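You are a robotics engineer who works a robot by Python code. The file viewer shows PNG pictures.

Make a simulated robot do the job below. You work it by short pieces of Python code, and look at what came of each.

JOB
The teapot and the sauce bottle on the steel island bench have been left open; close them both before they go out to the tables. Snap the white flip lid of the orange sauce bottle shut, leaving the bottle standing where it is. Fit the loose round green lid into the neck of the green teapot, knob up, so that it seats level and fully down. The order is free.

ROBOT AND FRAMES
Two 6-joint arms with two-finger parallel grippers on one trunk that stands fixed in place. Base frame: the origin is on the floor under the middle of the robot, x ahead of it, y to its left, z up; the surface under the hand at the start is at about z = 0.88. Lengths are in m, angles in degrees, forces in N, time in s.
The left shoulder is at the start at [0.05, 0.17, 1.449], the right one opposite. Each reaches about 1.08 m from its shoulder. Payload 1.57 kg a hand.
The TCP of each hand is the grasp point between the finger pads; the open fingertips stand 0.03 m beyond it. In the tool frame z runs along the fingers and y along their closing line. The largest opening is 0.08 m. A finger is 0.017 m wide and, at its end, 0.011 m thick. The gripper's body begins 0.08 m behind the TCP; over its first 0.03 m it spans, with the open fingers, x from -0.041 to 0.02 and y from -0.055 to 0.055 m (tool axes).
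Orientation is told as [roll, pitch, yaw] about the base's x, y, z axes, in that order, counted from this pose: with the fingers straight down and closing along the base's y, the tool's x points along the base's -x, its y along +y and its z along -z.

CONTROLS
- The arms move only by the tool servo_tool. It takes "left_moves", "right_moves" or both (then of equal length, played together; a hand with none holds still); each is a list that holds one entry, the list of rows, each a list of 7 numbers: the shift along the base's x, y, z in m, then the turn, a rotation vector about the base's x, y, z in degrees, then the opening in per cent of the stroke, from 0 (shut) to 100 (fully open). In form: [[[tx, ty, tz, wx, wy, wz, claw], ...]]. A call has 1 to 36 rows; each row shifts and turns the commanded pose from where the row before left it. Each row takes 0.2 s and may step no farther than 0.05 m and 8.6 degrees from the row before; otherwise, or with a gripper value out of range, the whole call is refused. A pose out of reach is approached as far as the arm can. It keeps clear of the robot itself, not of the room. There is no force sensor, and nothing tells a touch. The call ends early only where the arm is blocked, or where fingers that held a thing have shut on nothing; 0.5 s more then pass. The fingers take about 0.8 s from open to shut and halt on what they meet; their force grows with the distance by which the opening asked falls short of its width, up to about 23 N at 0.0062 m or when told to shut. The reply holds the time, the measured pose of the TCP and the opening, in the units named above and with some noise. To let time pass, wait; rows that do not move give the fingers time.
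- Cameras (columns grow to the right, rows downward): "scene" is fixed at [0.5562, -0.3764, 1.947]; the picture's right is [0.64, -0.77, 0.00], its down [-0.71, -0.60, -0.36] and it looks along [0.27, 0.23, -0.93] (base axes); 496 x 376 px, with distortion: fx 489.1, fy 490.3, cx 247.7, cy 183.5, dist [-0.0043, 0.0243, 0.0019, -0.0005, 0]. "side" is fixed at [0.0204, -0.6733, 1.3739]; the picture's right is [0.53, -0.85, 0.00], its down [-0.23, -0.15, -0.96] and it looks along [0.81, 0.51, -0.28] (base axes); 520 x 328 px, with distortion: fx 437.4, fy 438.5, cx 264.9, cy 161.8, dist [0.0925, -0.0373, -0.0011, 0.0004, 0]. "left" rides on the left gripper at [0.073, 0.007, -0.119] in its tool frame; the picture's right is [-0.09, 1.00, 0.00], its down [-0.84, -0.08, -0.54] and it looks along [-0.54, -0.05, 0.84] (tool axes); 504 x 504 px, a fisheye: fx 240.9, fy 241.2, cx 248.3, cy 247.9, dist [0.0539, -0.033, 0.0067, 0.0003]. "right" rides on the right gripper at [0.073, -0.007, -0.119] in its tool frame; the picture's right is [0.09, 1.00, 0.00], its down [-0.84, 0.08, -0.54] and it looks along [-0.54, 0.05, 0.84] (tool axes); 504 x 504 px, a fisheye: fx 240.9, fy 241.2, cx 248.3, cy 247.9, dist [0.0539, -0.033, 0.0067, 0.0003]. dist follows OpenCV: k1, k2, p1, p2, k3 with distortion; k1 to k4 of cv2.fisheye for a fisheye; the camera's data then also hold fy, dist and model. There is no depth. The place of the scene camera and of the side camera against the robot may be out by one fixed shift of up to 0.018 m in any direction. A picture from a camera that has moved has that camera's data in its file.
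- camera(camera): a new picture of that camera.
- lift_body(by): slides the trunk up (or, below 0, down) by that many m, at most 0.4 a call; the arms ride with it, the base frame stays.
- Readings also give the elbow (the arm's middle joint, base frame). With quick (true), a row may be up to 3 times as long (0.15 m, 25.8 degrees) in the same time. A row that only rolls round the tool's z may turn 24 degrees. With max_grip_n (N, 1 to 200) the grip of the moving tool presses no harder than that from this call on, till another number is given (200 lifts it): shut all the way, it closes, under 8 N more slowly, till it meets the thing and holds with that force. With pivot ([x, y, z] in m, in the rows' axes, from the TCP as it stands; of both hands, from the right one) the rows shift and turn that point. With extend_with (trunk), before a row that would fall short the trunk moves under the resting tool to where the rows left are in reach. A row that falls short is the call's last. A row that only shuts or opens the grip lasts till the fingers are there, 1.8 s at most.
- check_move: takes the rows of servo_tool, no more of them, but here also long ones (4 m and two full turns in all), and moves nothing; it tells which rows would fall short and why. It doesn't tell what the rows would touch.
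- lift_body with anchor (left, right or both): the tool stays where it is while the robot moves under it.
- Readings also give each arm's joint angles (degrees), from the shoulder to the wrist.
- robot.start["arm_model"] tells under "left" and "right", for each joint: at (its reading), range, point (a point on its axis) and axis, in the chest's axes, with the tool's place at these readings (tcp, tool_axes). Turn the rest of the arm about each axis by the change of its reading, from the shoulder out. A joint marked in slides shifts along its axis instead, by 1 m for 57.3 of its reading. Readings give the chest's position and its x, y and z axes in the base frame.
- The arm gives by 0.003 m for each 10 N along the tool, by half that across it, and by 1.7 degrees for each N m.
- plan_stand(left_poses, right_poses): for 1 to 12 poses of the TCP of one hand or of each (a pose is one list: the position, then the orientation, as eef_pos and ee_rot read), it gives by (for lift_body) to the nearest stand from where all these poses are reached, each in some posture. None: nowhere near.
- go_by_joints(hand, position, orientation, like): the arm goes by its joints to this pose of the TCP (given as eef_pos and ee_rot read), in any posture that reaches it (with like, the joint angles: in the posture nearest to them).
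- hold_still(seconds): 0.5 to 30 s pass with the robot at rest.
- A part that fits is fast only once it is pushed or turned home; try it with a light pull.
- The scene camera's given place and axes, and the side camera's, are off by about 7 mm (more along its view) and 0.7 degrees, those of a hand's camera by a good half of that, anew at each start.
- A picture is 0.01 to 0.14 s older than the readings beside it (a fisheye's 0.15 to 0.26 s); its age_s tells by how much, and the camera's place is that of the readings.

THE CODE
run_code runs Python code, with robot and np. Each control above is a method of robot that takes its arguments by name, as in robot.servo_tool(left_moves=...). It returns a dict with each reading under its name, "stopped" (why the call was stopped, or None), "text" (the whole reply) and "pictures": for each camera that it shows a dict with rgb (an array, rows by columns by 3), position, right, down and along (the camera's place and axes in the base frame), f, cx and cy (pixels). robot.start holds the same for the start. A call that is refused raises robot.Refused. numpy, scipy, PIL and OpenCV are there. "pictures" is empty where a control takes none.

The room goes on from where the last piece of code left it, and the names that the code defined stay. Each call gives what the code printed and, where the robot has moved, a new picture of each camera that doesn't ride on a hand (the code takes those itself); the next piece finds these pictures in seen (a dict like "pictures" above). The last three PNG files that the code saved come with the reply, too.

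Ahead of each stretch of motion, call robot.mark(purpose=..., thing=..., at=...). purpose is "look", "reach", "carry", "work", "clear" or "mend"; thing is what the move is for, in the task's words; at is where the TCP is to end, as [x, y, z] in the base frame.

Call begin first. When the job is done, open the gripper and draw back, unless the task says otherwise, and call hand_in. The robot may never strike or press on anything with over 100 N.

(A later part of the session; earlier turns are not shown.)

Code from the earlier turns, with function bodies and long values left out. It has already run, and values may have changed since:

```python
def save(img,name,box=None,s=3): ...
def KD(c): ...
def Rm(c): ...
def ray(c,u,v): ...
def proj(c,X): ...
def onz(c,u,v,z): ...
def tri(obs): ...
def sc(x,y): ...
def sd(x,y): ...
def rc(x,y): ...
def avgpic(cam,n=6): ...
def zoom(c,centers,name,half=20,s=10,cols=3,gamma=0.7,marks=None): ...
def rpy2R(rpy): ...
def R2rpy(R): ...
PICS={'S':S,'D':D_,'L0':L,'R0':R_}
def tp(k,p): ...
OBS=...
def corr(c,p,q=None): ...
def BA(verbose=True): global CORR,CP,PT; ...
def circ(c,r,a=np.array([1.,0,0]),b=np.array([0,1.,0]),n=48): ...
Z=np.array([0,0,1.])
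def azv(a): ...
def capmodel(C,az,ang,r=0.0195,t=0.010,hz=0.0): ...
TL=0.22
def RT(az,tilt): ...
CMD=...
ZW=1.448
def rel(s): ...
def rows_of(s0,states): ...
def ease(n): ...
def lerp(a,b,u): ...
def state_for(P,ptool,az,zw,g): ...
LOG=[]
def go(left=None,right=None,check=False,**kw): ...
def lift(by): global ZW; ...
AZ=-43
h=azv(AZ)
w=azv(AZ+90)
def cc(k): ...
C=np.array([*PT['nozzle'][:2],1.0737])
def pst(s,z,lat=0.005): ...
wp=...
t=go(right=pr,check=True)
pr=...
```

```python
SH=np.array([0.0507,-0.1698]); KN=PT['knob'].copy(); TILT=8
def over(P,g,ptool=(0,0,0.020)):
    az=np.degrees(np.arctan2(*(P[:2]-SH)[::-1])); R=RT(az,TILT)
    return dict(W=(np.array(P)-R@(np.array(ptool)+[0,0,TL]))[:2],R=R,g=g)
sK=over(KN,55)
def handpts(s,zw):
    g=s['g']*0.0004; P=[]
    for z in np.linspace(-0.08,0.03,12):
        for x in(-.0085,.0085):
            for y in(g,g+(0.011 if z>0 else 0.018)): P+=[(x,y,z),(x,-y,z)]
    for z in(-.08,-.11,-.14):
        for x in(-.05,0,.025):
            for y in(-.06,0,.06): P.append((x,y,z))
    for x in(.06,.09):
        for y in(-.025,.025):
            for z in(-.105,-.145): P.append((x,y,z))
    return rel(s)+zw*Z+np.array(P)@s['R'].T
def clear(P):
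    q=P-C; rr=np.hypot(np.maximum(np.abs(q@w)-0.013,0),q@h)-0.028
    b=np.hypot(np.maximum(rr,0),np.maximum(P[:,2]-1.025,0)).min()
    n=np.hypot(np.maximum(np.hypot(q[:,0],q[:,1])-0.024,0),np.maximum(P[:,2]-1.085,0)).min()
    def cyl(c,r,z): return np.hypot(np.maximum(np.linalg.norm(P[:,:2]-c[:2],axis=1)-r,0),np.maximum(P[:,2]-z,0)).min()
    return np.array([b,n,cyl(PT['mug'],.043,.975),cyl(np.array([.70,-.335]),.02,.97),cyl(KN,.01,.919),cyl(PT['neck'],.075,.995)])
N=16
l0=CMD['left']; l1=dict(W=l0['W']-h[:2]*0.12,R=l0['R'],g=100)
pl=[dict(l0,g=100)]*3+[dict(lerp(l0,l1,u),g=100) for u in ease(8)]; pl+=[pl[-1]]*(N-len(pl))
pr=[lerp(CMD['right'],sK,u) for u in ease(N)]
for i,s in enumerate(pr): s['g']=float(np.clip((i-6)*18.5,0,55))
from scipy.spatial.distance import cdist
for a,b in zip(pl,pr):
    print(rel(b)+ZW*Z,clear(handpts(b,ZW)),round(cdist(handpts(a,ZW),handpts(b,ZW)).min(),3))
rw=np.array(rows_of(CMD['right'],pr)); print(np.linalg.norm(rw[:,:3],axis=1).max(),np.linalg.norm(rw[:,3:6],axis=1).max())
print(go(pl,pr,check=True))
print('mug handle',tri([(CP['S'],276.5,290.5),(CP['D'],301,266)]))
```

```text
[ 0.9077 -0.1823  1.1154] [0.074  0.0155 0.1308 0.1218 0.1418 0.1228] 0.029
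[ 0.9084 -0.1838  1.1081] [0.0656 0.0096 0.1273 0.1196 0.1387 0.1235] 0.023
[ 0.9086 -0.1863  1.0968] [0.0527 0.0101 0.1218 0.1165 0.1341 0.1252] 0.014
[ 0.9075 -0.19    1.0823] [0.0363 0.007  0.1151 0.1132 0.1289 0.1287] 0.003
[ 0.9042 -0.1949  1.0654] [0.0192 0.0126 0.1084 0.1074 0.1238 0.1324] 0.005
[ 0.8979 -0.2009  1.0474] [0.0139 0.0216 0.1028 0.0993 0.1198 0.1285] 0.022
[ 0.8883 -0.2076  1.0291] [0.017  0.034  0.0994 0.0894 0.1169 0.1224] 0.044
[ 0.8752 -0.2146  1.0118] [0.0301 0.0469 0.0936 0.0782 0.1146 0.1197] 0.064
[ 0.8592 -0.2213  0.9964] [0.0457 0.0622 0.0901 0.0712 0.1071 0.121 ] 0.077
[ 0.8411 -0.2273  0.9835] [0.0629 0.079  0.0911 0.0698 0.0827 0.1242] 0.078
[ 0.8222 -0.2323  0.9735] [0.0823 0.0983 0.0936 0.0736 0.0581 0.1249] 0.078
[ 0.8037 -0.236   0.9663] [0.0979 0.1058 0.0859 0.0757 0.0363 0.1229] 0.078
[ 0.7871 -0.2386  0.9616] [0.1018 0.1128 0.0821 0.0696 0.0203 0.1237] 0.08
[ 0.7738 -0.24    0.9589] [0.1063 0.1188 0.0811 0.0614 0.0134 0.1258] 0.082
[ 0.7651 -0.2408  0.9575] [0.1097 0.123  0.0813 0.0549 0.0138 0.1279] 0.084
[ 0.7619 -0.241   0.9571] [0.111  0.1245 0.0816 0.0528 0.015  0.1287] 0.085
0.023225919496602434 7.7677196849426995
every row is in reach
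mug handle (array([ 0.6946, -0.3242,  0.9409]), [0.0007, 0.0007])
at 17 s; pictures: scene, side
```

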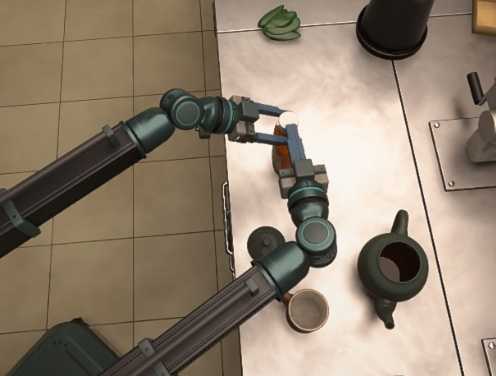

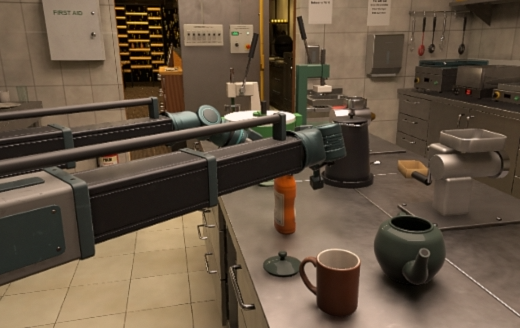

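```python
N=18
r0=CMD['right']
ur=np.concatenate([[0,0],ease(N-2)]); t=np.arange(1,N+1)/N; ux=1-(1-t)**3*(1+3*t)
pr=[]
for i,(a,b) in enumerate(zip(ur,ux)):
    s=lerp(r0,sK,a); xy=rel(r0)[:2]+(rel(sK)-rel(r0))[:2]*(0.5*b+0.5*ease(N)[i])
    s['W']=xy-TL*s['R'][:2,2]; s['g']=float(np.clip((i-7)*18.5,0,55)); pr.append(s)
pl=[dict(lerp(l0,l1,u),g=100) for u in ease(8)]; pl+=[pl[-1]]*(N-len(pl))
for a,b in zip(pl,pr):
    print(rel(b)+ZW*Z,b['W'],clear(handpts(b,ZW)),round(cdist(handpts(a,ZW),handpts(b,ZW)).min(),3))
rw=np.array(rows_of(CMD['right'],pr)); print(np.linalg.norm(rw[:,:3],axis=1).max(),np.linalg.norm(rw[:,3:6],axis=1).max())
print(go(pl,pr,check=True))
```

```text
[ 0.9055 -0.1826  1.118 ] [ 0.7606 -0.338 ] [0.077  0.0188 0.1301 0.1214 0.1426 0.1227] 0.032
[ 0.9003 -0.1847  1.118 ] [ 0.7554 -0.3401] [0.077  0.0216 0.127  0.1183 0.1418 0.123 ] 0.038
[ 0.8924 -0.1879  1.1154] [ 0.7468 -0.3417] [0.0741 0.0253 0.1206 0.1132 0.1399 0.1245] 0.044
[ 0.8825 -0.1919  1.1081] [ 0.7353 -0.3411] [0.0673 0.0321 0.1111 0.1069 0.1366 0.1284] 0.047
[ 0.8712 -0.1965  1.0968] [ 0.7222 -0.3383] [0.0595 0.0394 0.1012 0.1012 0.133  0.1349] 0.051
[ 0.8589 -0.2015  1.0823] [ 0.709  -0.3332] [0.0556 0.0519 0.093  0.0929 0.1304 0.1414] 0.062
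[ 0.8462 -0.2067  1.0654] [ 0.6973 -0.3259] [0.0589 0.0664 0.087  0.0775 0.13   0.1382] 0.074
[ 0.8334 -0.2119  1.0474] [ 0.6882 -0.3168] [0.0656 0.081  0.0788 0.0666 0.1296 0.1362] 0.082
[ 0.821  -0.2169  1.0291] [ 0.6826 -0.3062] [0.079  0.0951 0.0759 0.0612 0.1073 0.1373] 0.086
[ 0.8093 -0.2217  1.0118] [ 0.681  -0.2947] [0.0922 0.1079 0.0779 0.0607 0.0821 0.1411] 0.093
[ 0.7985 -0.2261  0.9964] [ 0.6834 -0.2831] [0.1035 0.1186 0.0839 0.0647 0.0594 0.1431] 0.098
[ 0.7889 -0.23    0.9835] [ 0.689 -0.272] [0.1131 0.1284 0.0806 0.0708 0.0402 0.1404] 0.094
[ 0.7806 -0.2334  0.9735] [ 0.6971 -0.2621] [0.1218 0.1372 0.0776 0.0661 0.0257 0.136 ] 0.091
[ 0.7738 -0.2362  0.9663] [ 0.7064 -0.2536] [0.1253 0.1346 0.0771 0.0638 0.0168 0.133 ] 0.088
[ 0.7685 -0.2383  0.9616] [ 0.7157 -0.2469] [0.1192 0.1306 0.0781 0.0588 0.013  0.131 ] 0.086
[ 0.7648 -0.2398  0.9589] [ 0.7238 -0.242 ] [0.1148 0.1274 0.0797 0.0552 0.0131 0.1297] 0.085
[ 0.7626 -0.2407  0.9575] [ 0.7294 -0.239 ] [0.112  0.1253 0.0811 0.0534 0.0144 0.129 ] 0.085
[ 0.7619 -0.241   0.9571] [ 0.7315 -0.2379] [0.111  0.1245 0.0816 0.0528 0.015  0.1287] 0.085
0.022730528202513006 7.7677196849426995
every row is in reach
at 17 s; pictures: scene, side
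```

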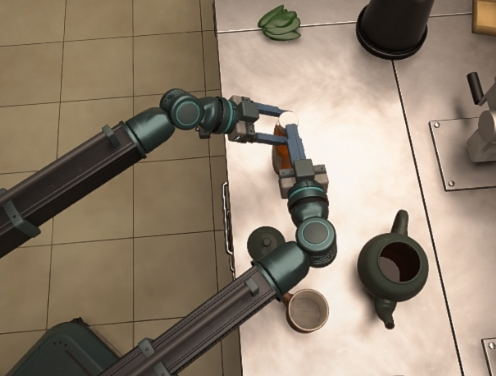

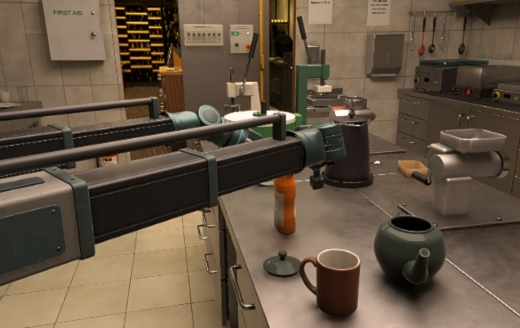

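```python
robot.mark(purpose='clear',thing='orange sauce bottle',at=(rel(l1)+ZW*Z).round(4).tolist())
r=go(left=[dict(l0,g=100)])
if r['left_finger_gap']>0.07:
    robot.mark(purpose='reach',thing='knob of the round green teapot lid',at=(rel(sK)+1.152*Z).round(4).tolist())
    r=go(pl,pr)
    for k,n in(('L8','left'),('R8','right'),('S8','scene'),('D8','side')): PICS[k]=avgpic(n,5)
    save(PICS['L8']['rgb'],'a.png',None,2); save(PICS['R8']['rgb'],'b.png',None,2)
    def tipmarks(zw=None,gap=None):
        s=CMD['right']; g=s['g']*0.0004 if gap is None else gap/2
        return np.array([rel(s)+(ZW-0.001)*Z+s['R']@np.array([x,y,.03]) for x in(-.0085,.0085) for y in(-g,g)])
    zoom([cc('R8'),cc('D8'),cc('L8')],[tuple(proj(cc(k),KN-0.01*Z)[0]) for k in('R8','D8','L8')],'c.png',half=60,s=5,cols=3,gamma=0.6,marks=np.vstack([circ(PT['lidc'],0.043),circ(KN,0.0093,n=16),tipmarks()]))
```

```text
None
time_s: 18.5
left_eef_pos: [0.9375, -0.1322, 1.0576]
left_ee_rot: [0.1, -57.7, -42.9]
left_finger_gap: 0.0799
left_joint angles: [-13.2, 0.0, 10.0, 11.1, 38.1, -42.6, -47.0]
left_elbow: [0.7017, 0.0188, 1.1759]
right_eef_pos: [0.9059, -0.1813, 1.1173]
right_ee_rot: [0.3, -75.4, 46.9]
right_finger_gap: 0.0002
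right_joint angles: [13.2, 0.0, 9.1, 9.8, 73.2, -61.5, -81.8]
right_elbow: [0.6615, -0.3131, 1.1779]
left joints allow a turn about the tool's z of: [120.0, -220.0]
trunk travel left (down, up): [-0.681, 0.289]
chest position: [0.0028, -0.0012, 1.1746]
chest axes: [[1.0, 0.0, -0.0018], [0.0, 1.0, 0.0005], [0.0018, -0.0005, 1.0]]
cmd left [ 0.9388 -0.1307  1.0575] [  0.     -57.7308 -43.    ]
cmd right [ 0.9074 -0.1818  1.118 ] [  0.     -74.9797  47.    ]
None
time_s: 19.6
left_eef_pos: [0.9241, -0.1189, 1.0576]
left_ee_rot: [0.0, -57.8, -43.0]
left_finger_gap: 0.0799
left_joint angles: [-12.3, 0.0, 9.6, 10.6, 39.3, -43.2, -48.4]
left_elbow: [0.6887, 0.0308, 1.1752]
left hand out of reach, approached as far as the arm can: row 3 (row 3: the arm can't take that pose from this posture; short by 0.02 m and 0.0 degrees)
right_eef_pos: [0.8931, -0.1876, 1.1158]
right_ee_rot: [1.0, -74.3, 45.3]
right_finger_gap: 0.0002
right_joint angles: [13.8, 0.0, 8.7, 9.4, 72.3, -61.5, -81.1]
right_elbow: [0.6438, -0.3188, 1.1754]
left joints allow a turn about the tool's z of: [120.0, -220.0]
right joints allow a turn about the tool's z of: [250.0, -90.0]
trunk travel left (down, up): [-0.681, 0.289]
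chest position: [0.0028, -0.0012, 1.1746]
chest axes: [[1.0, 0.0, -0.0018], [0.0, 1.0, 0.0005], [0.0018, -0.0005, 1.0]]
cmd left [ 0.851  -0.0489  1.0575] [  0.     -57.7308 -43.    ]
cmd right [ 0.7619 -0.241   0.9571] [-0.     -8.     -5.7164]
at 20 s; pictures: scene, side, a.png, b.png, c.png
```

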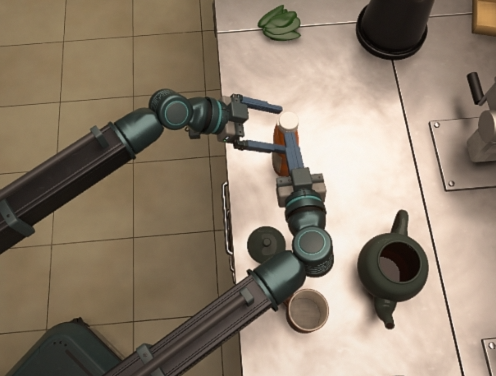

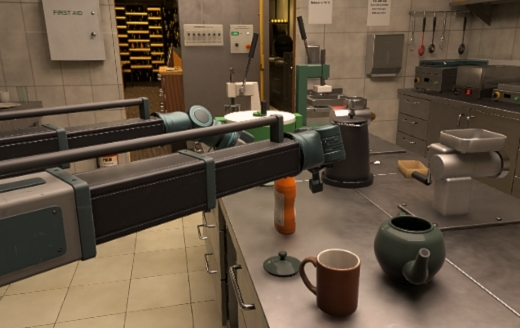

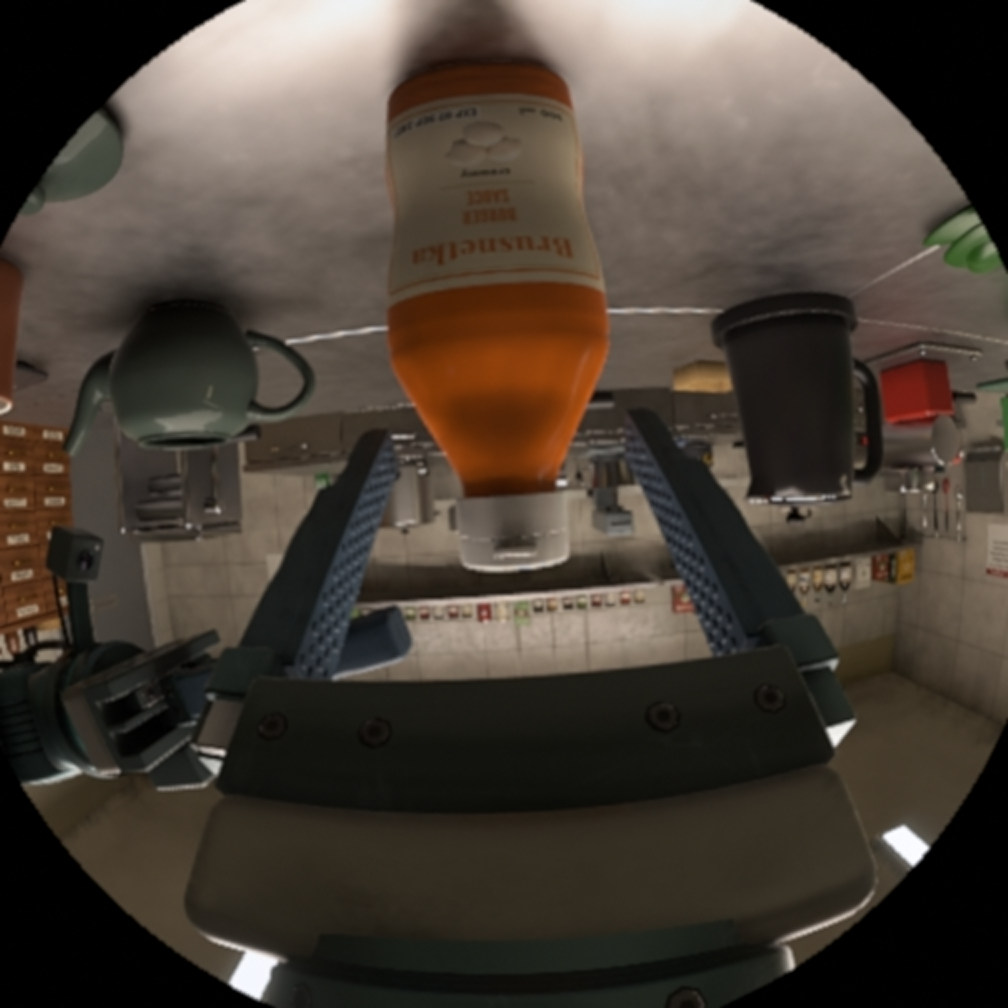

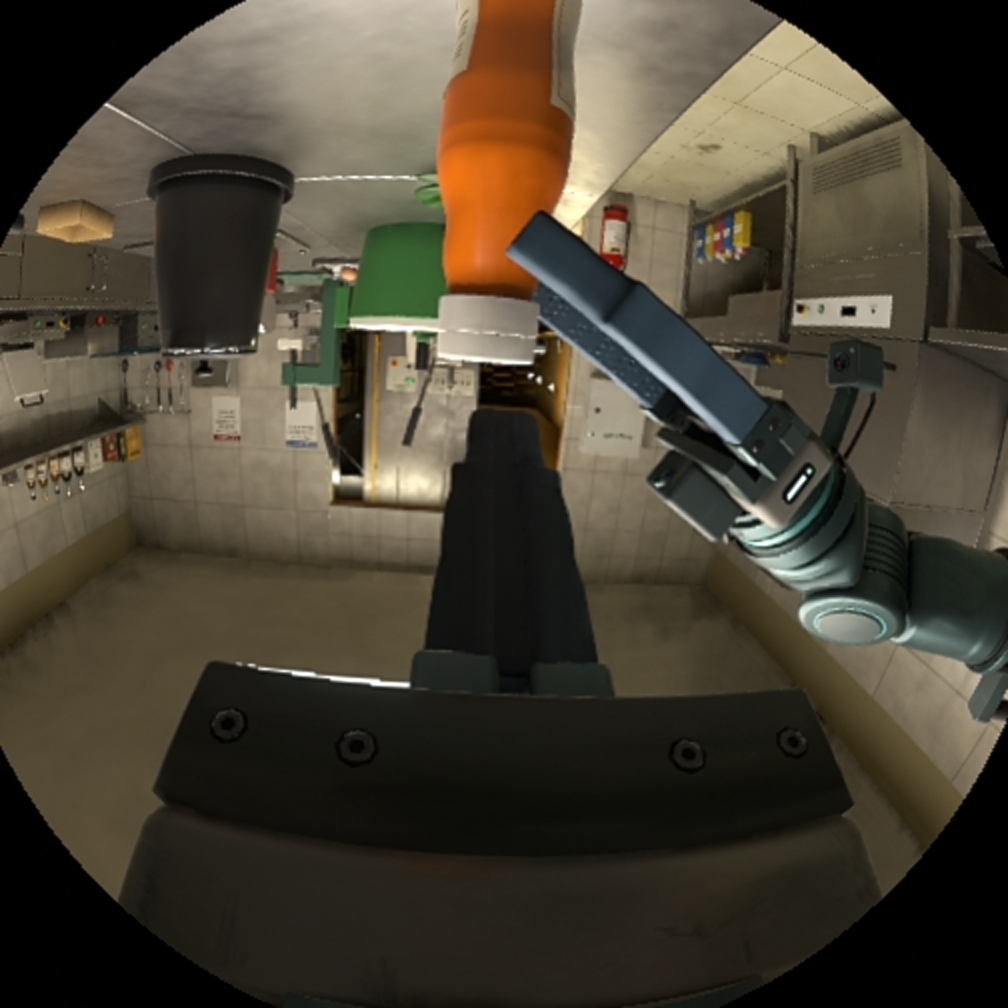

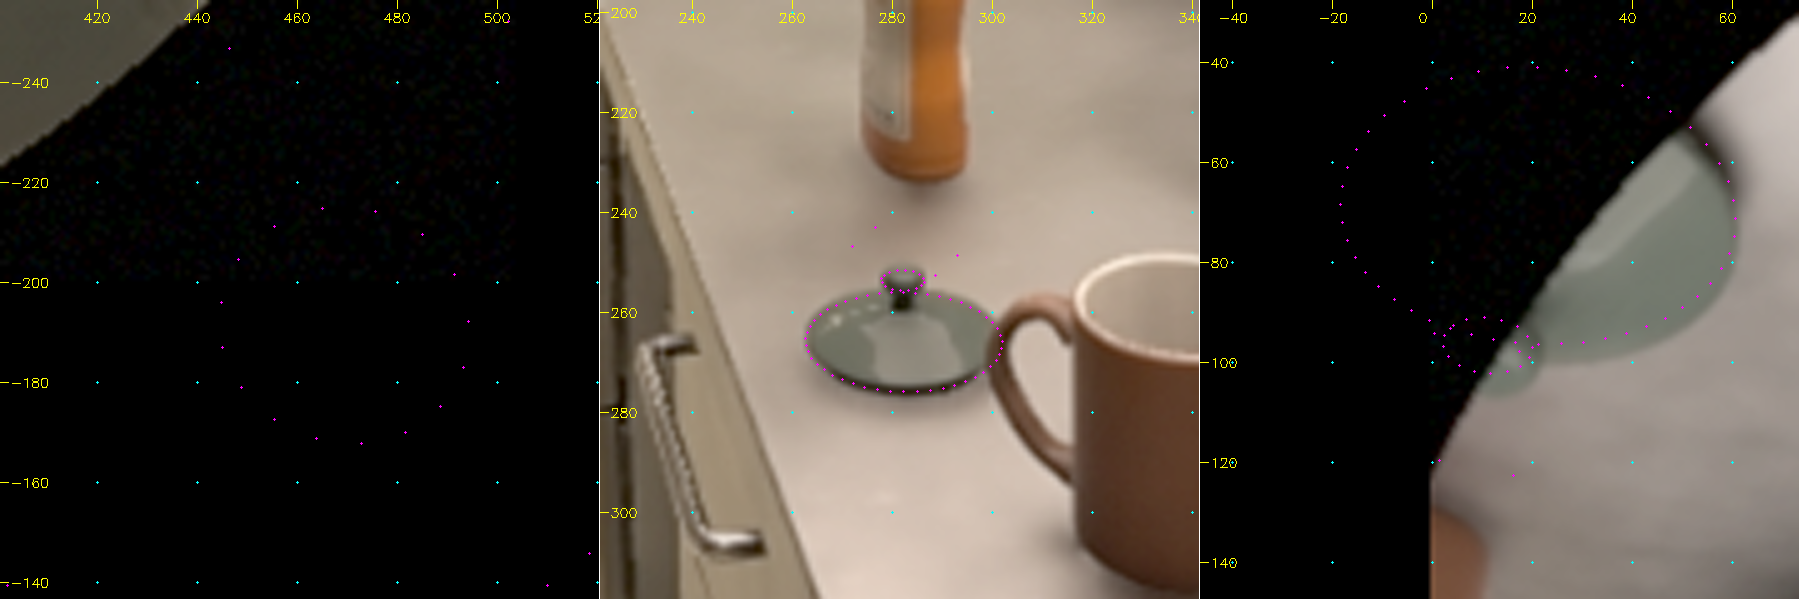

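```python
CMD['left']=pl[1]; CMD['right']=pr[2]
for k in CMD: print('cmd',k,rel(CMD[k])+ZW*Z,R2rpy(CMD[k]['R']))
pr2=pr[3:]
pl2=[dict(lerp(CMD['left'],l1,u),g=100) for u in ease(9)]; pl2+=[pl2[-1]]*(len(pr2)-len(pl2))
print(go(pl2,pr2,check=True))
print(go(pl[2:],None,check=True))
print(go(None,pr2,check=True))
for dz in(-0.004,-0.002,-0.001,-0.0005,0.0005,0.001,0.002,0.004):
    for k in('left','right'):
        print(k,dz,robot.check_move(**{k+'_moves':[[[-0.01,0.0,dz,0,0,0,CMD[k]['g']],[-0.01,0.0,0,0,0,0,CMD[k]['g']]]]})['text'][:130])
print([round(cdist(handpts(a,ZW),handpts(b,ZW)).min(),3) for a,b in zip(pl2,pr2)])
```

```text
cmd left [ 0.9251 -0.118   1.0575] [  0.     -57.7308 -43.    ]
cmd right [ 0.8924 -0.1879  1.1154] [  1.261  -74.2785  45.2628]
every row is in reach
every row is in reach
every row is in reach
left -0.004 left hand would fall short: row 1 (row 1: the arm can't take that pose from this posture; short by 0.007 m and 0.0 degrees; no cle
right -0.004 every row is in reach
left -0.002 every row is in reach
right -0.002 every row is in reach
left -0.001 every row is in reach
right -0.001 every row is in reach
left -0.0005 every row is in reach
right -0.0005 every row is in reach
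left 0.0005 every row is in reach
right 0.0005 every row is in reach
left 0.001 every row is in reach
right 0.001 every row is in reach
left 0.002 every row is in reach
right 0.002 every row is in reach
left 0.004 left hand would fall short: row 1 (row 1: the arm can't take that pose from this posture; short by 0.006 m and 0.0 degrees; anothe
right 0.004 right hand would fall short: row 1 (row 1: the arm can't take that pose from this posture; short by 0.008 m and 0.0 degrees; no cl
[np.float64(0.027), np.float64(0.021), np.float64(0.031), np.float64(0.038), np.float64(0.055), np.float64(0.072), np.float64(0.087), np.float64(0.097), np.float64(0.094), np.float64(0.091), np.float64(0.088), np.float64(0.086), np.float64(0.085), np.float64(0.085), np.float64(0.085)]
at 20 s; pictures: scene, side
```

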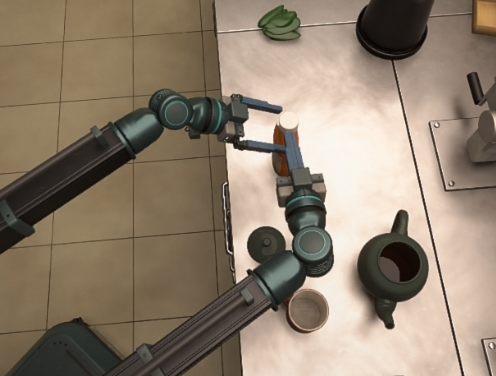

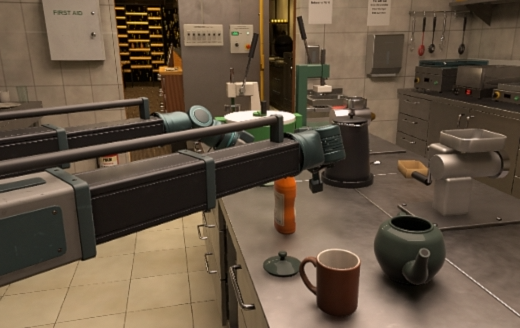

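```python
import re
def go(left=None,right=None,check=False,**kw):
    a={}
    if left: a['left_moves']=[rows_of(CMD['left'],left)]
    if right: a['right_moves']=[rows_of(CMD['right'],right)]
    t=robot.check_move(**a)['text']
    if check: return t
    assert t.startswith('every'),t
    r=robot.servo_tool(**a,**kw)
    short={m[0]:int(m[1]) for m in re.findall(r'(left|right) hand out of reach[^:]*: row (\d+)',r['text'])}
    for k,p in(('left',left),('right',right)):
        if p:
            n=len(p) if not short else (short[k]-1 if k in short else min(short.values()))
            if n>0: CMD[k]=p[n-1]
    r['short']=short
    LOG.append(r); print(r['stopped'],short); print(r['text'])
    for k in CMD: print('cmd',k,rel(CMD[k])+ZW*Z,R2rpy(CMD[k]['R']))
    return r
N=17; r0=CMD['right']
ur=np.concatenate([[0],ease(N-1)]); pr2=[]
for i,(a,b) in enumerate(zip(ur,ease(N))):
    s=lerp(r0,sK,a); xy=rel(r0)[:2]+(rel(sK)-rel(r0))[:2]*b
    s['W']=xy-TL*s['R'][:2,2]; s['g']=float(np.clip((i-6)*18.5,0,55)); pr2.append(s)
pl2=[dict(lerp(CMD['left'],l1,u),g=100) for u in ease(8)]; pl2+=[pl2[-1]]*(N-len(pl2))
dh=[cdist(handpts(a,ZW),handpts(b,ZW)).min() for a,b in zip(pl2,pr2)]; cl=np.array([clear(handpts(b,ZW)) for b in pr2]).min(0)
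print(np.round(dh,3),cl)
if min(dh)>0.03 and cl.min()>0.01:
    robot.mark(purpose='reach',thing='knob of the round green teapot lid',at=(rel(sK)+1.152*Z).round(4).tolist())
    r=go(pl2,pr2)
    for k,n in(('L8','left'),('R8','right'),('S8','scene'),('D8','side')): PICS[k]=avgpic(n,5)
    save(PICS['L8']['rgb'],'a.png',None,2); save(PICS['R8']['rgb'],'b.png',None,2)
    if not r['short']:
        zoom([cc('R8'),cc('D8'),cc('L8')],[tuple(proj(cc(k),KN-0.01*Z)[0]) for k in('R8','D8','L8')],'c.png',half=60,s=5,cols=3,gamma=0.6,marks=np.vstack([circ(PT['lidc'],0.043),circ(KN,0.0093,n=16),tipmarks()]))
```

```text
[0.037 0.039 0.04  0.041 0.05  0.064 0.077 0.083 0.086 0.09  0.087 0.085
 0.083 0.083 0.084 0.085 0.085] [0.0493 0.0263 0.08   0.0528 0.0122 0.1246]
None {}
time_s: 23.6
left_eef_pos: [0.8507, -0.0499, 1.0566]
left_ee_rot: [-0.1, -57.7, -43.0]
left_finger_gap: 0.0799
left_joint angles: [-8.0, 0.0, 7.2, 8.2, 42.4, -46.1, -52.8]
left_elbow: [0.6149, 0.0905, 1.1782]
right_eef_pos: [0.7614, -0.2405, 0.9559]
right_ee_rot: [0.1, -8.1, -5.7]
right_finger_gap: 0.0442
right_joint angles: [5.8, 0.0, 7.8, 8.4, 0.2, -81.8, -0.1]
right_elbow: [0.6256, -0.2291, 1.174]
left joints allow a turn about the tool's z of: [0.0, 0.0]
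right joints allow a turn about the tool's z of: [170.0, -170.0]
trunk travel left (down, up): [-0.681, 0.289]
chest position: [0.0025, -0.0009, 1.1746]
chest axes: [[1.0, 0.0, -0.0016], [0.0, 1.0, 0.0003], [0.0016, -0.0003, 1.0]]
cmd left [ 0.851  -0.0489  1.0575] [  0.     -57.7308 -43.    ]
cmd right [ 0.7619 -0.241   0.9571] [ 0.     -8.     -5.7164]
at 24 s; pictures: scene, side, a.png, b.png, c.png
```

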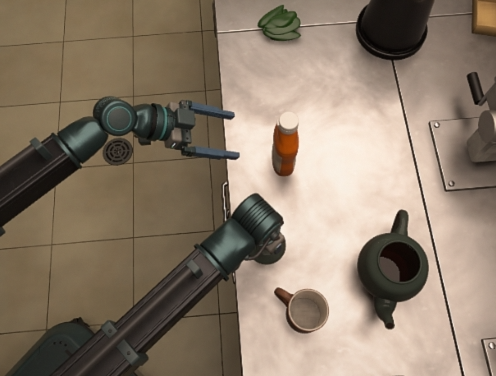

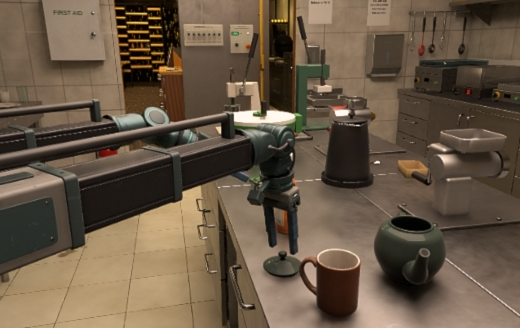

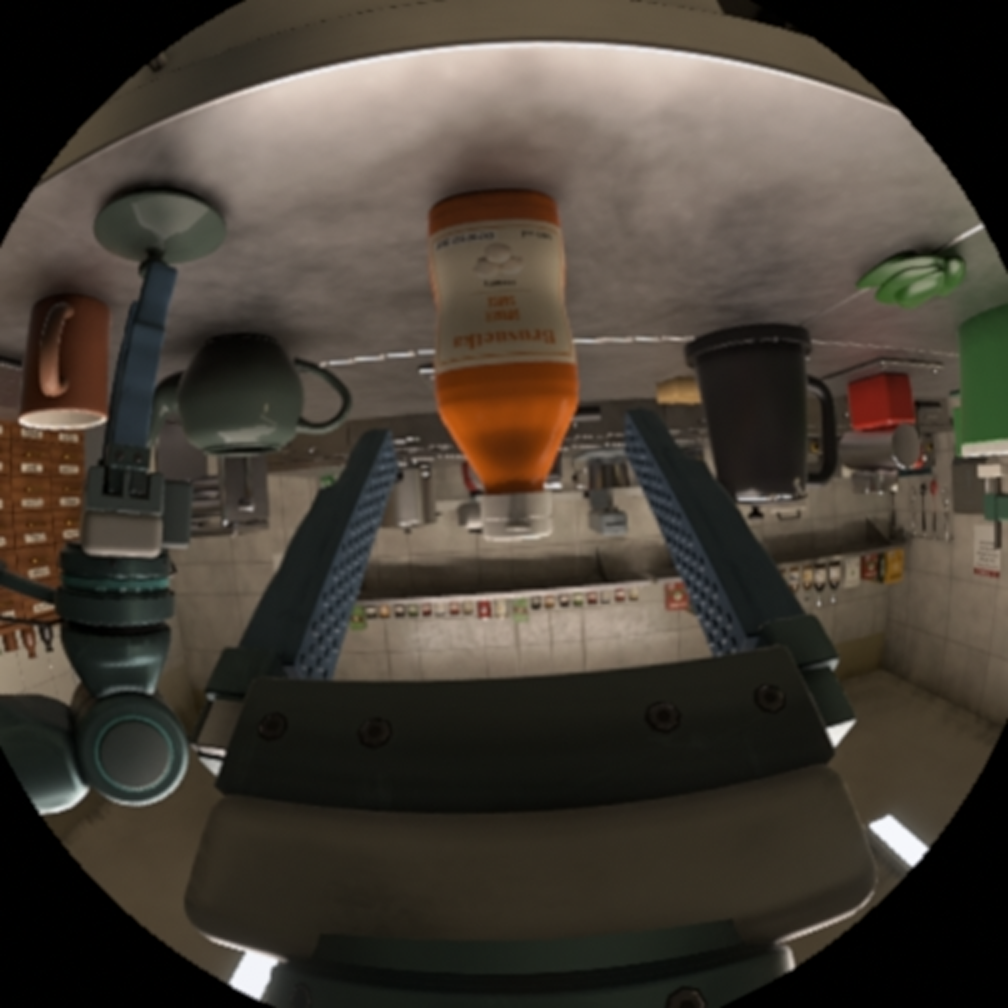

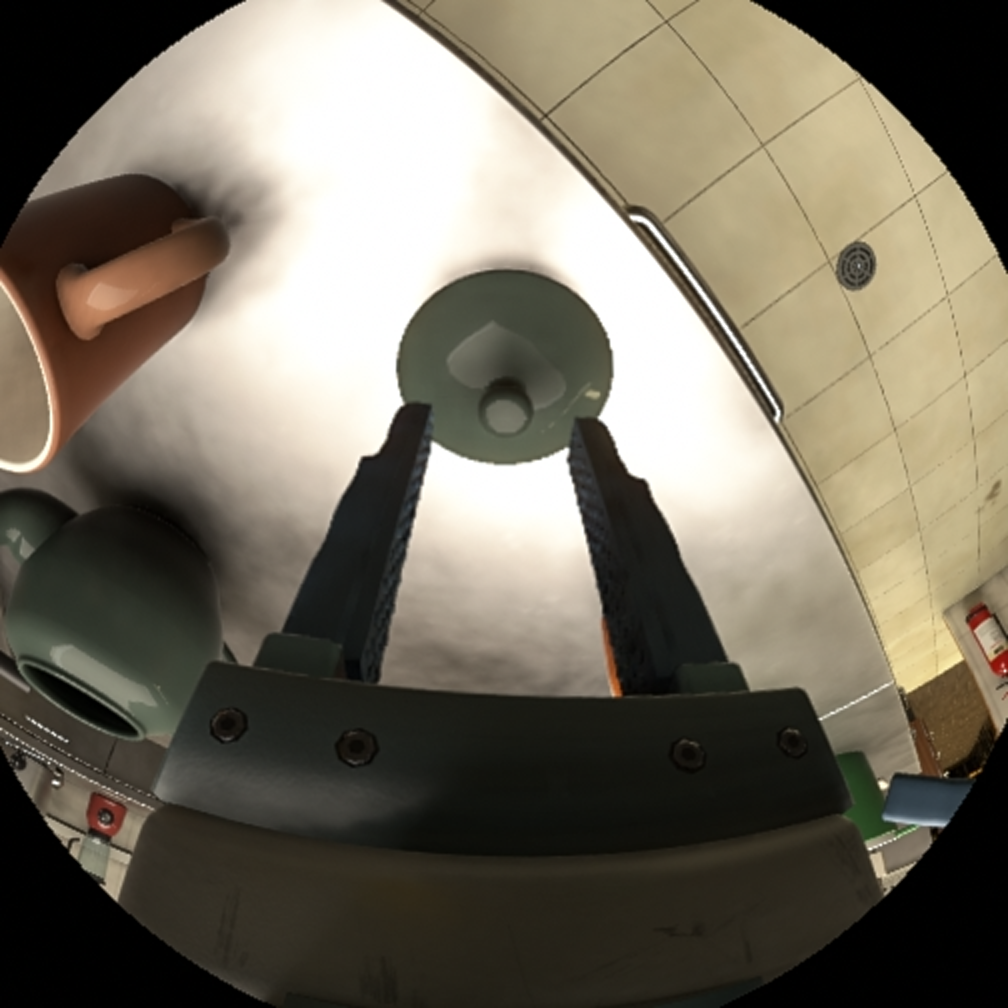

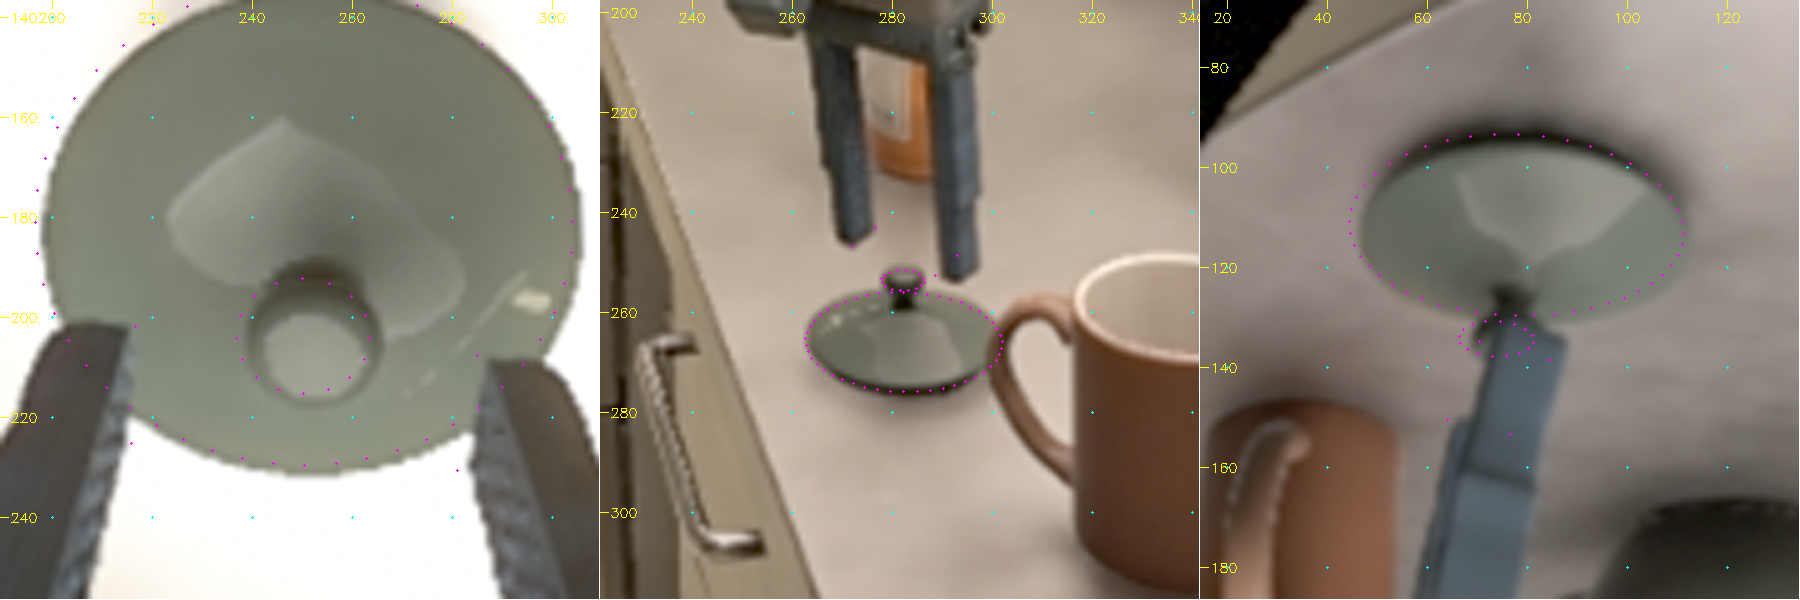

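```python
robot.mark(purpose='reach',thing='knob of the round green teapot lid',at=(rel(sK)+1.1525*Z).round(4).tolist())
r=lift(-0.0225)
for k,n in(('L9','left'),('R9','right'),('D9','side')): PICS[k]=avgpic(n,5)
zoom([cc('R9'),cc('D9'),cc('L9')],[tuple(proj(cc(k),KN-0.005*Z)[0]) for k in('R9','D9','L9')],'c.png',half=50,s=6,cols=3,gamma=0.6,marks=np.vstack([circ(KN,0.0093,n=16),tipmarks()]))
```

```text
None
time_s: 24.6
left_eef_pos: [0.8494, -0.0495, 1.0351]
left_ee_rot: [-0.1, -57.7, -43.0]
left_finger_gap: 0.0799
left_joint angles: [-8.0, 0.0, 7.2, 8.2, 42.4, -46.1, -52.9]
left_elbow: [0.615, 0.0908, 1.1537]
right_eef_pos: [0.7624, -0.2406, 0.9337]
right_ee_rot: [0.2, -8.1, -5.6]
right_finger_gap: 0.0442
right_joint angles: [5.8, 0.0, 7.7, 8.4, 0.2, -81.8, -0.2]
right_elbow: [0.6281, -0.2305, 1.1555]
trunk travel left (down, up): [-0.658, 0.312]
chest position: [0.0024, -0.0005, 1.1526]
chest axes: [[1.0, 0.0, -0.0015], [0.0, 1.0, 0.0003], [0.0015, -0.0003, 1.0]]
cmd left [ 0.851  -0.0489  1.035 ] [  0.     -57.7308 -43.    ]
cmd right [ 0.7619 -0.241   0.9346] [ 0.     -8.     -5.7164]
at 25 s; pictures: scene, side, c.png
```

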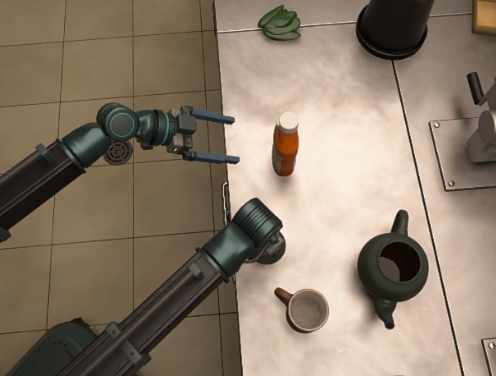

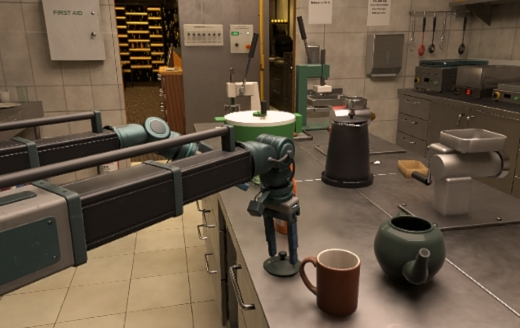

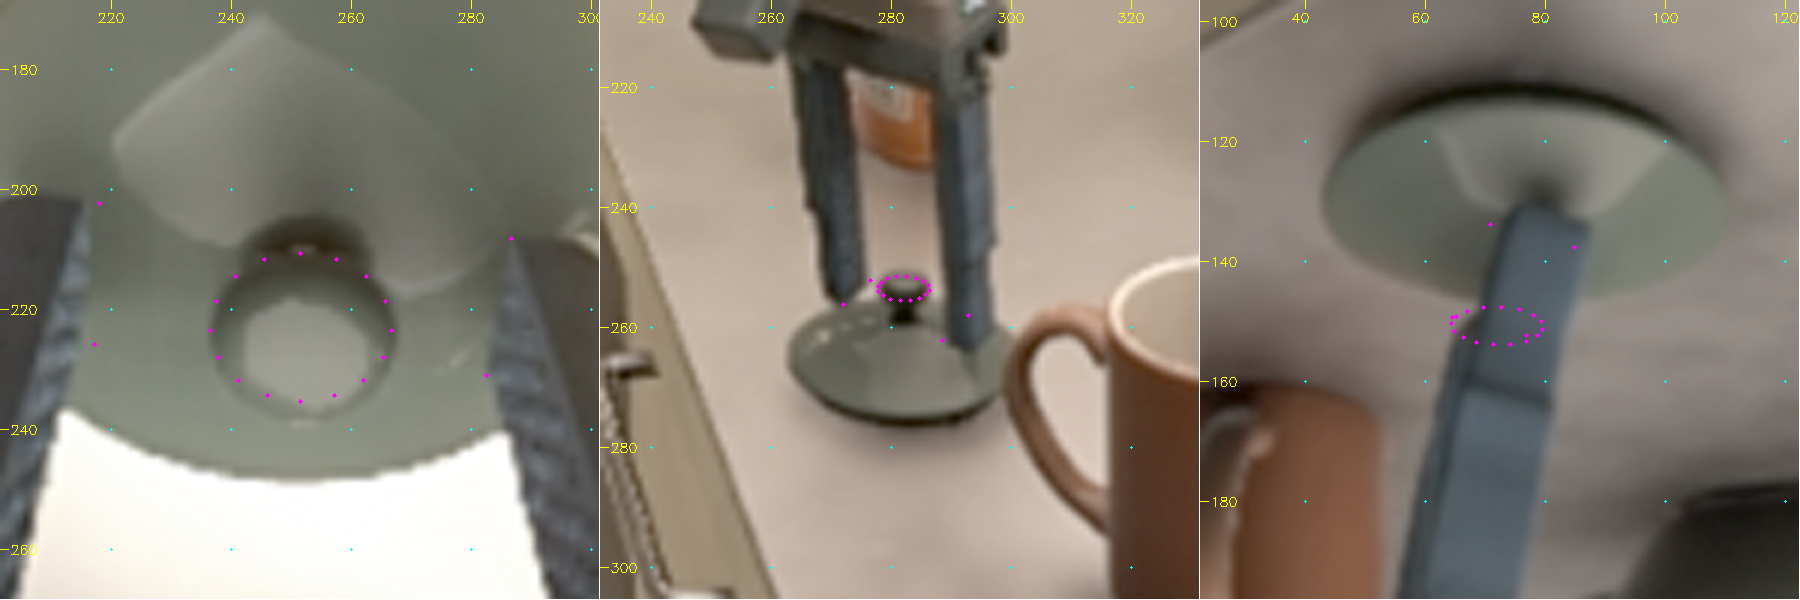

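```python
r=go(right=[dict(CMD['right'],g=0)],max_grip_n=16)
for k,n in(('L10','left'),('R10','right'),('D10','side')): PICS[k]=avgpic(n,4)
if 0.012<r['right_finger_gap']<0.023:
    robot.mark(purpose='carry',thing='round green teapot lid',at=(rel(over(PT['neck'],0))+(ZW+0.115)*Z).round(4).tolist())
    r=lift(0.145)
    for k,n in(('L11','left'),('R11','right'),('D11','side')): PICS[k]=avgpic(n,5)
    zoom([cc(k) for k in('R10','D10','L10','R11','D11','L11')],[tuple(proj(cc(k),KN-0.025*Z+dz*Z)[0]) for k,dz in(('R10',0),('D10',0),('L10',0),('R11',.145),('D11',.145),('L11',.145))],'c.png',half=70,s=4,cols=3,gamma=0.6)
```

```text
None {}
time_s: 26.5
left_eef_pos: [0.8496, -0.0495, 1.035]
left_ee_rot: [-0.1, -57.6, -43.0]
left_finger_gap: 0.0799
left_joint angles: [-8.0, 0.0, 7.2, 8.2, 42.4, -46.2, -52.8]
left_elbow: [0.615, 0.0908, 1.1537]
right_eef_pos: [0.7629, -0.2409, 0.9336]
right_ee_rot: [-0.1, -8.2, -5.6]
right_finger_gap: 0.0184
right_joint angles: [5.7, 0.0, 7.8, 8.4, 0.0, -81.8, -0.1]
right_elbow: [0.6284, -0.2274, 1.1543]
right joints allow a turn about the tool's z of: [170.0, -170.0]
trunk travel left (down, up): [-0.658, 0.312]
chest position: [0.0025, -0.0005, 1.1527]
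chest axes: [[1.0, 0.0, -0.0016], [0.0, 1.0, 0.0003], [0.0016, -0.0003, 1.0]]
cmd left [ 0.851  -0.0489  1.035 ] [  0.     -57.7308 -43.    ]
cmd right [ 0.7619 -0.241   0.9346] [ 0.     -8.     -5.7164]
None
time_s: 28.7
left_eef_pos: [0.8503, -0.0507, 1.178]
left_ee_rot: [-0.1, -57.6, -43.0]
left_finger_gap: 0.0799
left_joint angles: [-8.0, 0.0, 7.2, 8.2, 42.3, -46.2, -52.8]
left_elbow: [0.6109, 0.0913, 1.2982]
right_eef_pos: [0.7616, -0.2412, 1.0791]
right_ee_rot: [-0.1, -8.2, -5.6]
right_finger_gap: 0.0184
right_joint angles: [5.7, 0.0, 7.8, 8.5, 0.0, -81.8, -0.1]
right_elbow: [0.6282, -0.2285, 1.2983]
trunk travel left (down, up): [-0.803, 0.167]
chest position: [0.0026, -0.0007, 1.298]
chest axes: [[1.0, 0.0, -0.0017], [0.0, 1.0, 0.0003], [0.0017, -0.0003, 1.0]]
cmd left [ 0.851  -0.0489  1.18  ] [  0.     -57.7308 -43.    ]
cmd right [ 0.7619 -0.241   1.0796] [ 0.     -8.     -5.7164]
at 29 s; pictures: scene, side, c.png
```

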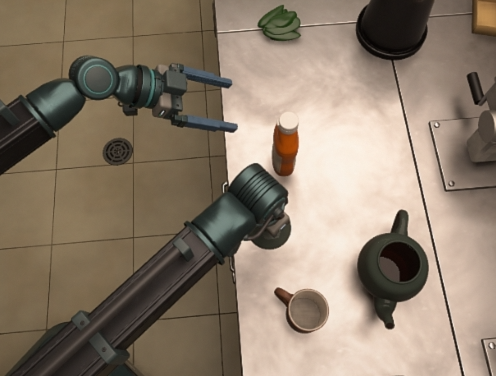

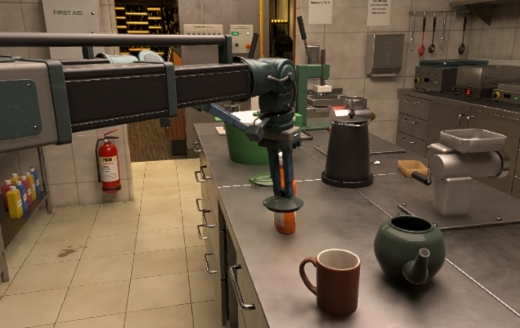

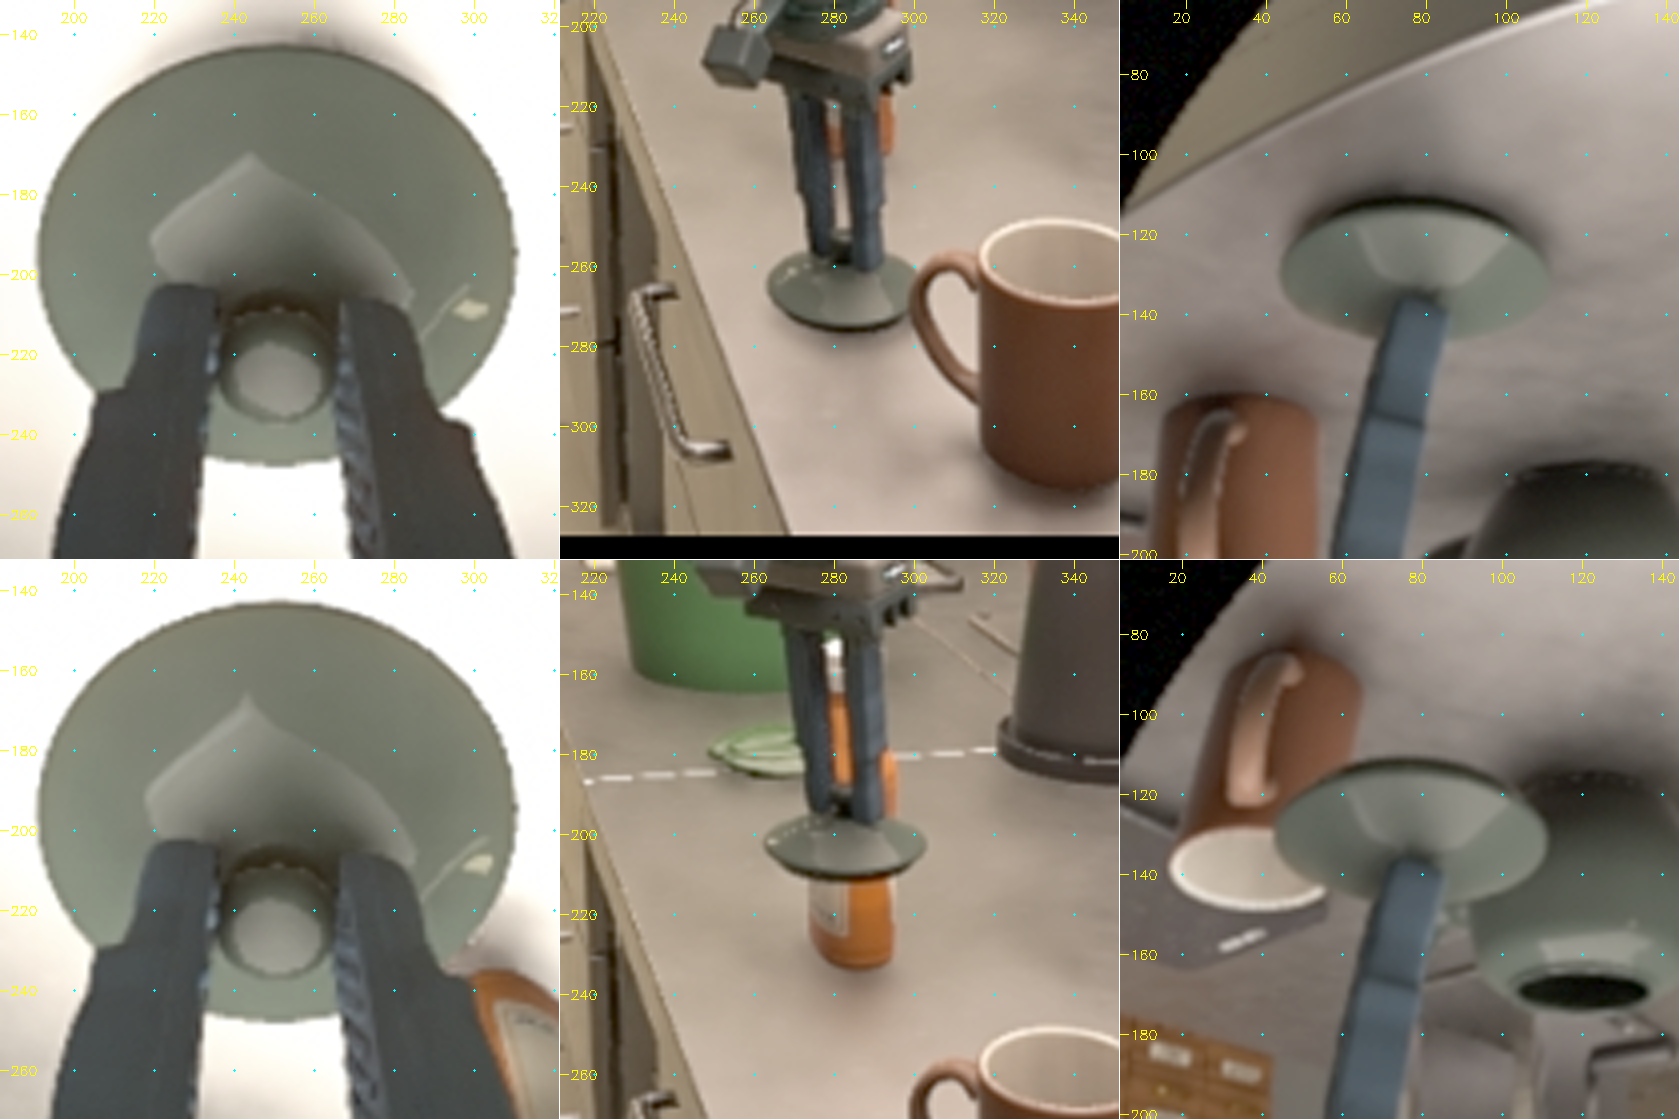

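```python
OBS['knob']+=[('R8',252.3,205.3,.8),('R9',252.2,224.0,.8)]
OBS['neck']+=[('L11',120.3,168.9,.6)]
OBS['drain']+=[('R8',427.8,132.6,.6)]
BA(False); print(PT['knob'],PT['neck'])
NK=PT['neck'].copy()
sP=over(NK,0)
pr=[lerp(CMD['right'],sP,u) for u in ease(12)]
robot.mark(purpose='carry',thing='round green teapot lid',at=(rel(sP)+(ZW-0.032)*Z).round(4).tolist())
r=go(right=pr)
for k,n in(('L12','left'),('R12','right'),('D12','side'),('S12','scene')): PICS[k]=avgpic(n,6)
LC=np.array([NK[0],NK[1],PT['lidc'][2]+0.145])
ks=('R12','D12','L12','S12')
zoom([cc('R12')],[tuple(proj(cc('R12'),NK+0.015*Z)[0])],'a.png',half=100,s=5,gamma=0.6,marks=np.vstack([circ(NK,0.0395),circ(LC,0.043)]))
zoom([cc(k) for k in ks[1:]],[tuple(proj(cc(k),NK+0.015*Z)[0]) for k in ks[1:]],'b.png',half=36,s=8,gamma=0.6,marks=np.vstack([circ(NK,0.0395),circ(LC,0.043)]))
```

```text
[ 0.7653 -0.2408  0.9129] [ 0.8862 -0.4758  0.9935]
None {}
time_s: 31.5
left_eef_pos: [0.8502, -0.051, 1.178]
left_ee_rot: [-0.1, -57.6, -43.0]
left_finger_gap: 0.0799
left_joint angles: [-8.0, 0.0, 7.2, 8.2, 42.4, -46.2, -52.8]
left_elbow: [0.6109, 0.0913, 1.2982]
right_eef_pos: [0.8836, -0.4743, 1.0794]
right_ee_rot: [-0.3, -8.3, -20.1]
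right_finger_gap: 0.0184
right_joint angles: [20.0, 0.0, 12.7, 13.3, -0.3, -81.6, 0.2]
right_elbow: [0.7588, -0.4268, 1.2985]
right joints allow a turn about the tool's z of: [170.0, -170.0]
trunk travel left (down, up): [-0.803, 0.167]
chest position: [0.0028, -0.0011, 1.298]
chest axes: [[1.0, 0.0, -0.0018], [0.0, 1.0, 0.0006], [0.0018, -0.0006, 1.0]]
cmd left [ 0.851  -0.0489  1.18  ] [  0.     -57.7308 -43.    ]
cmd right [ 0.8835 -0.4748  1.0796] [  0.      -8.     -20.1132]
at 31 s; pictures: scene, side, a.png, b.png
```

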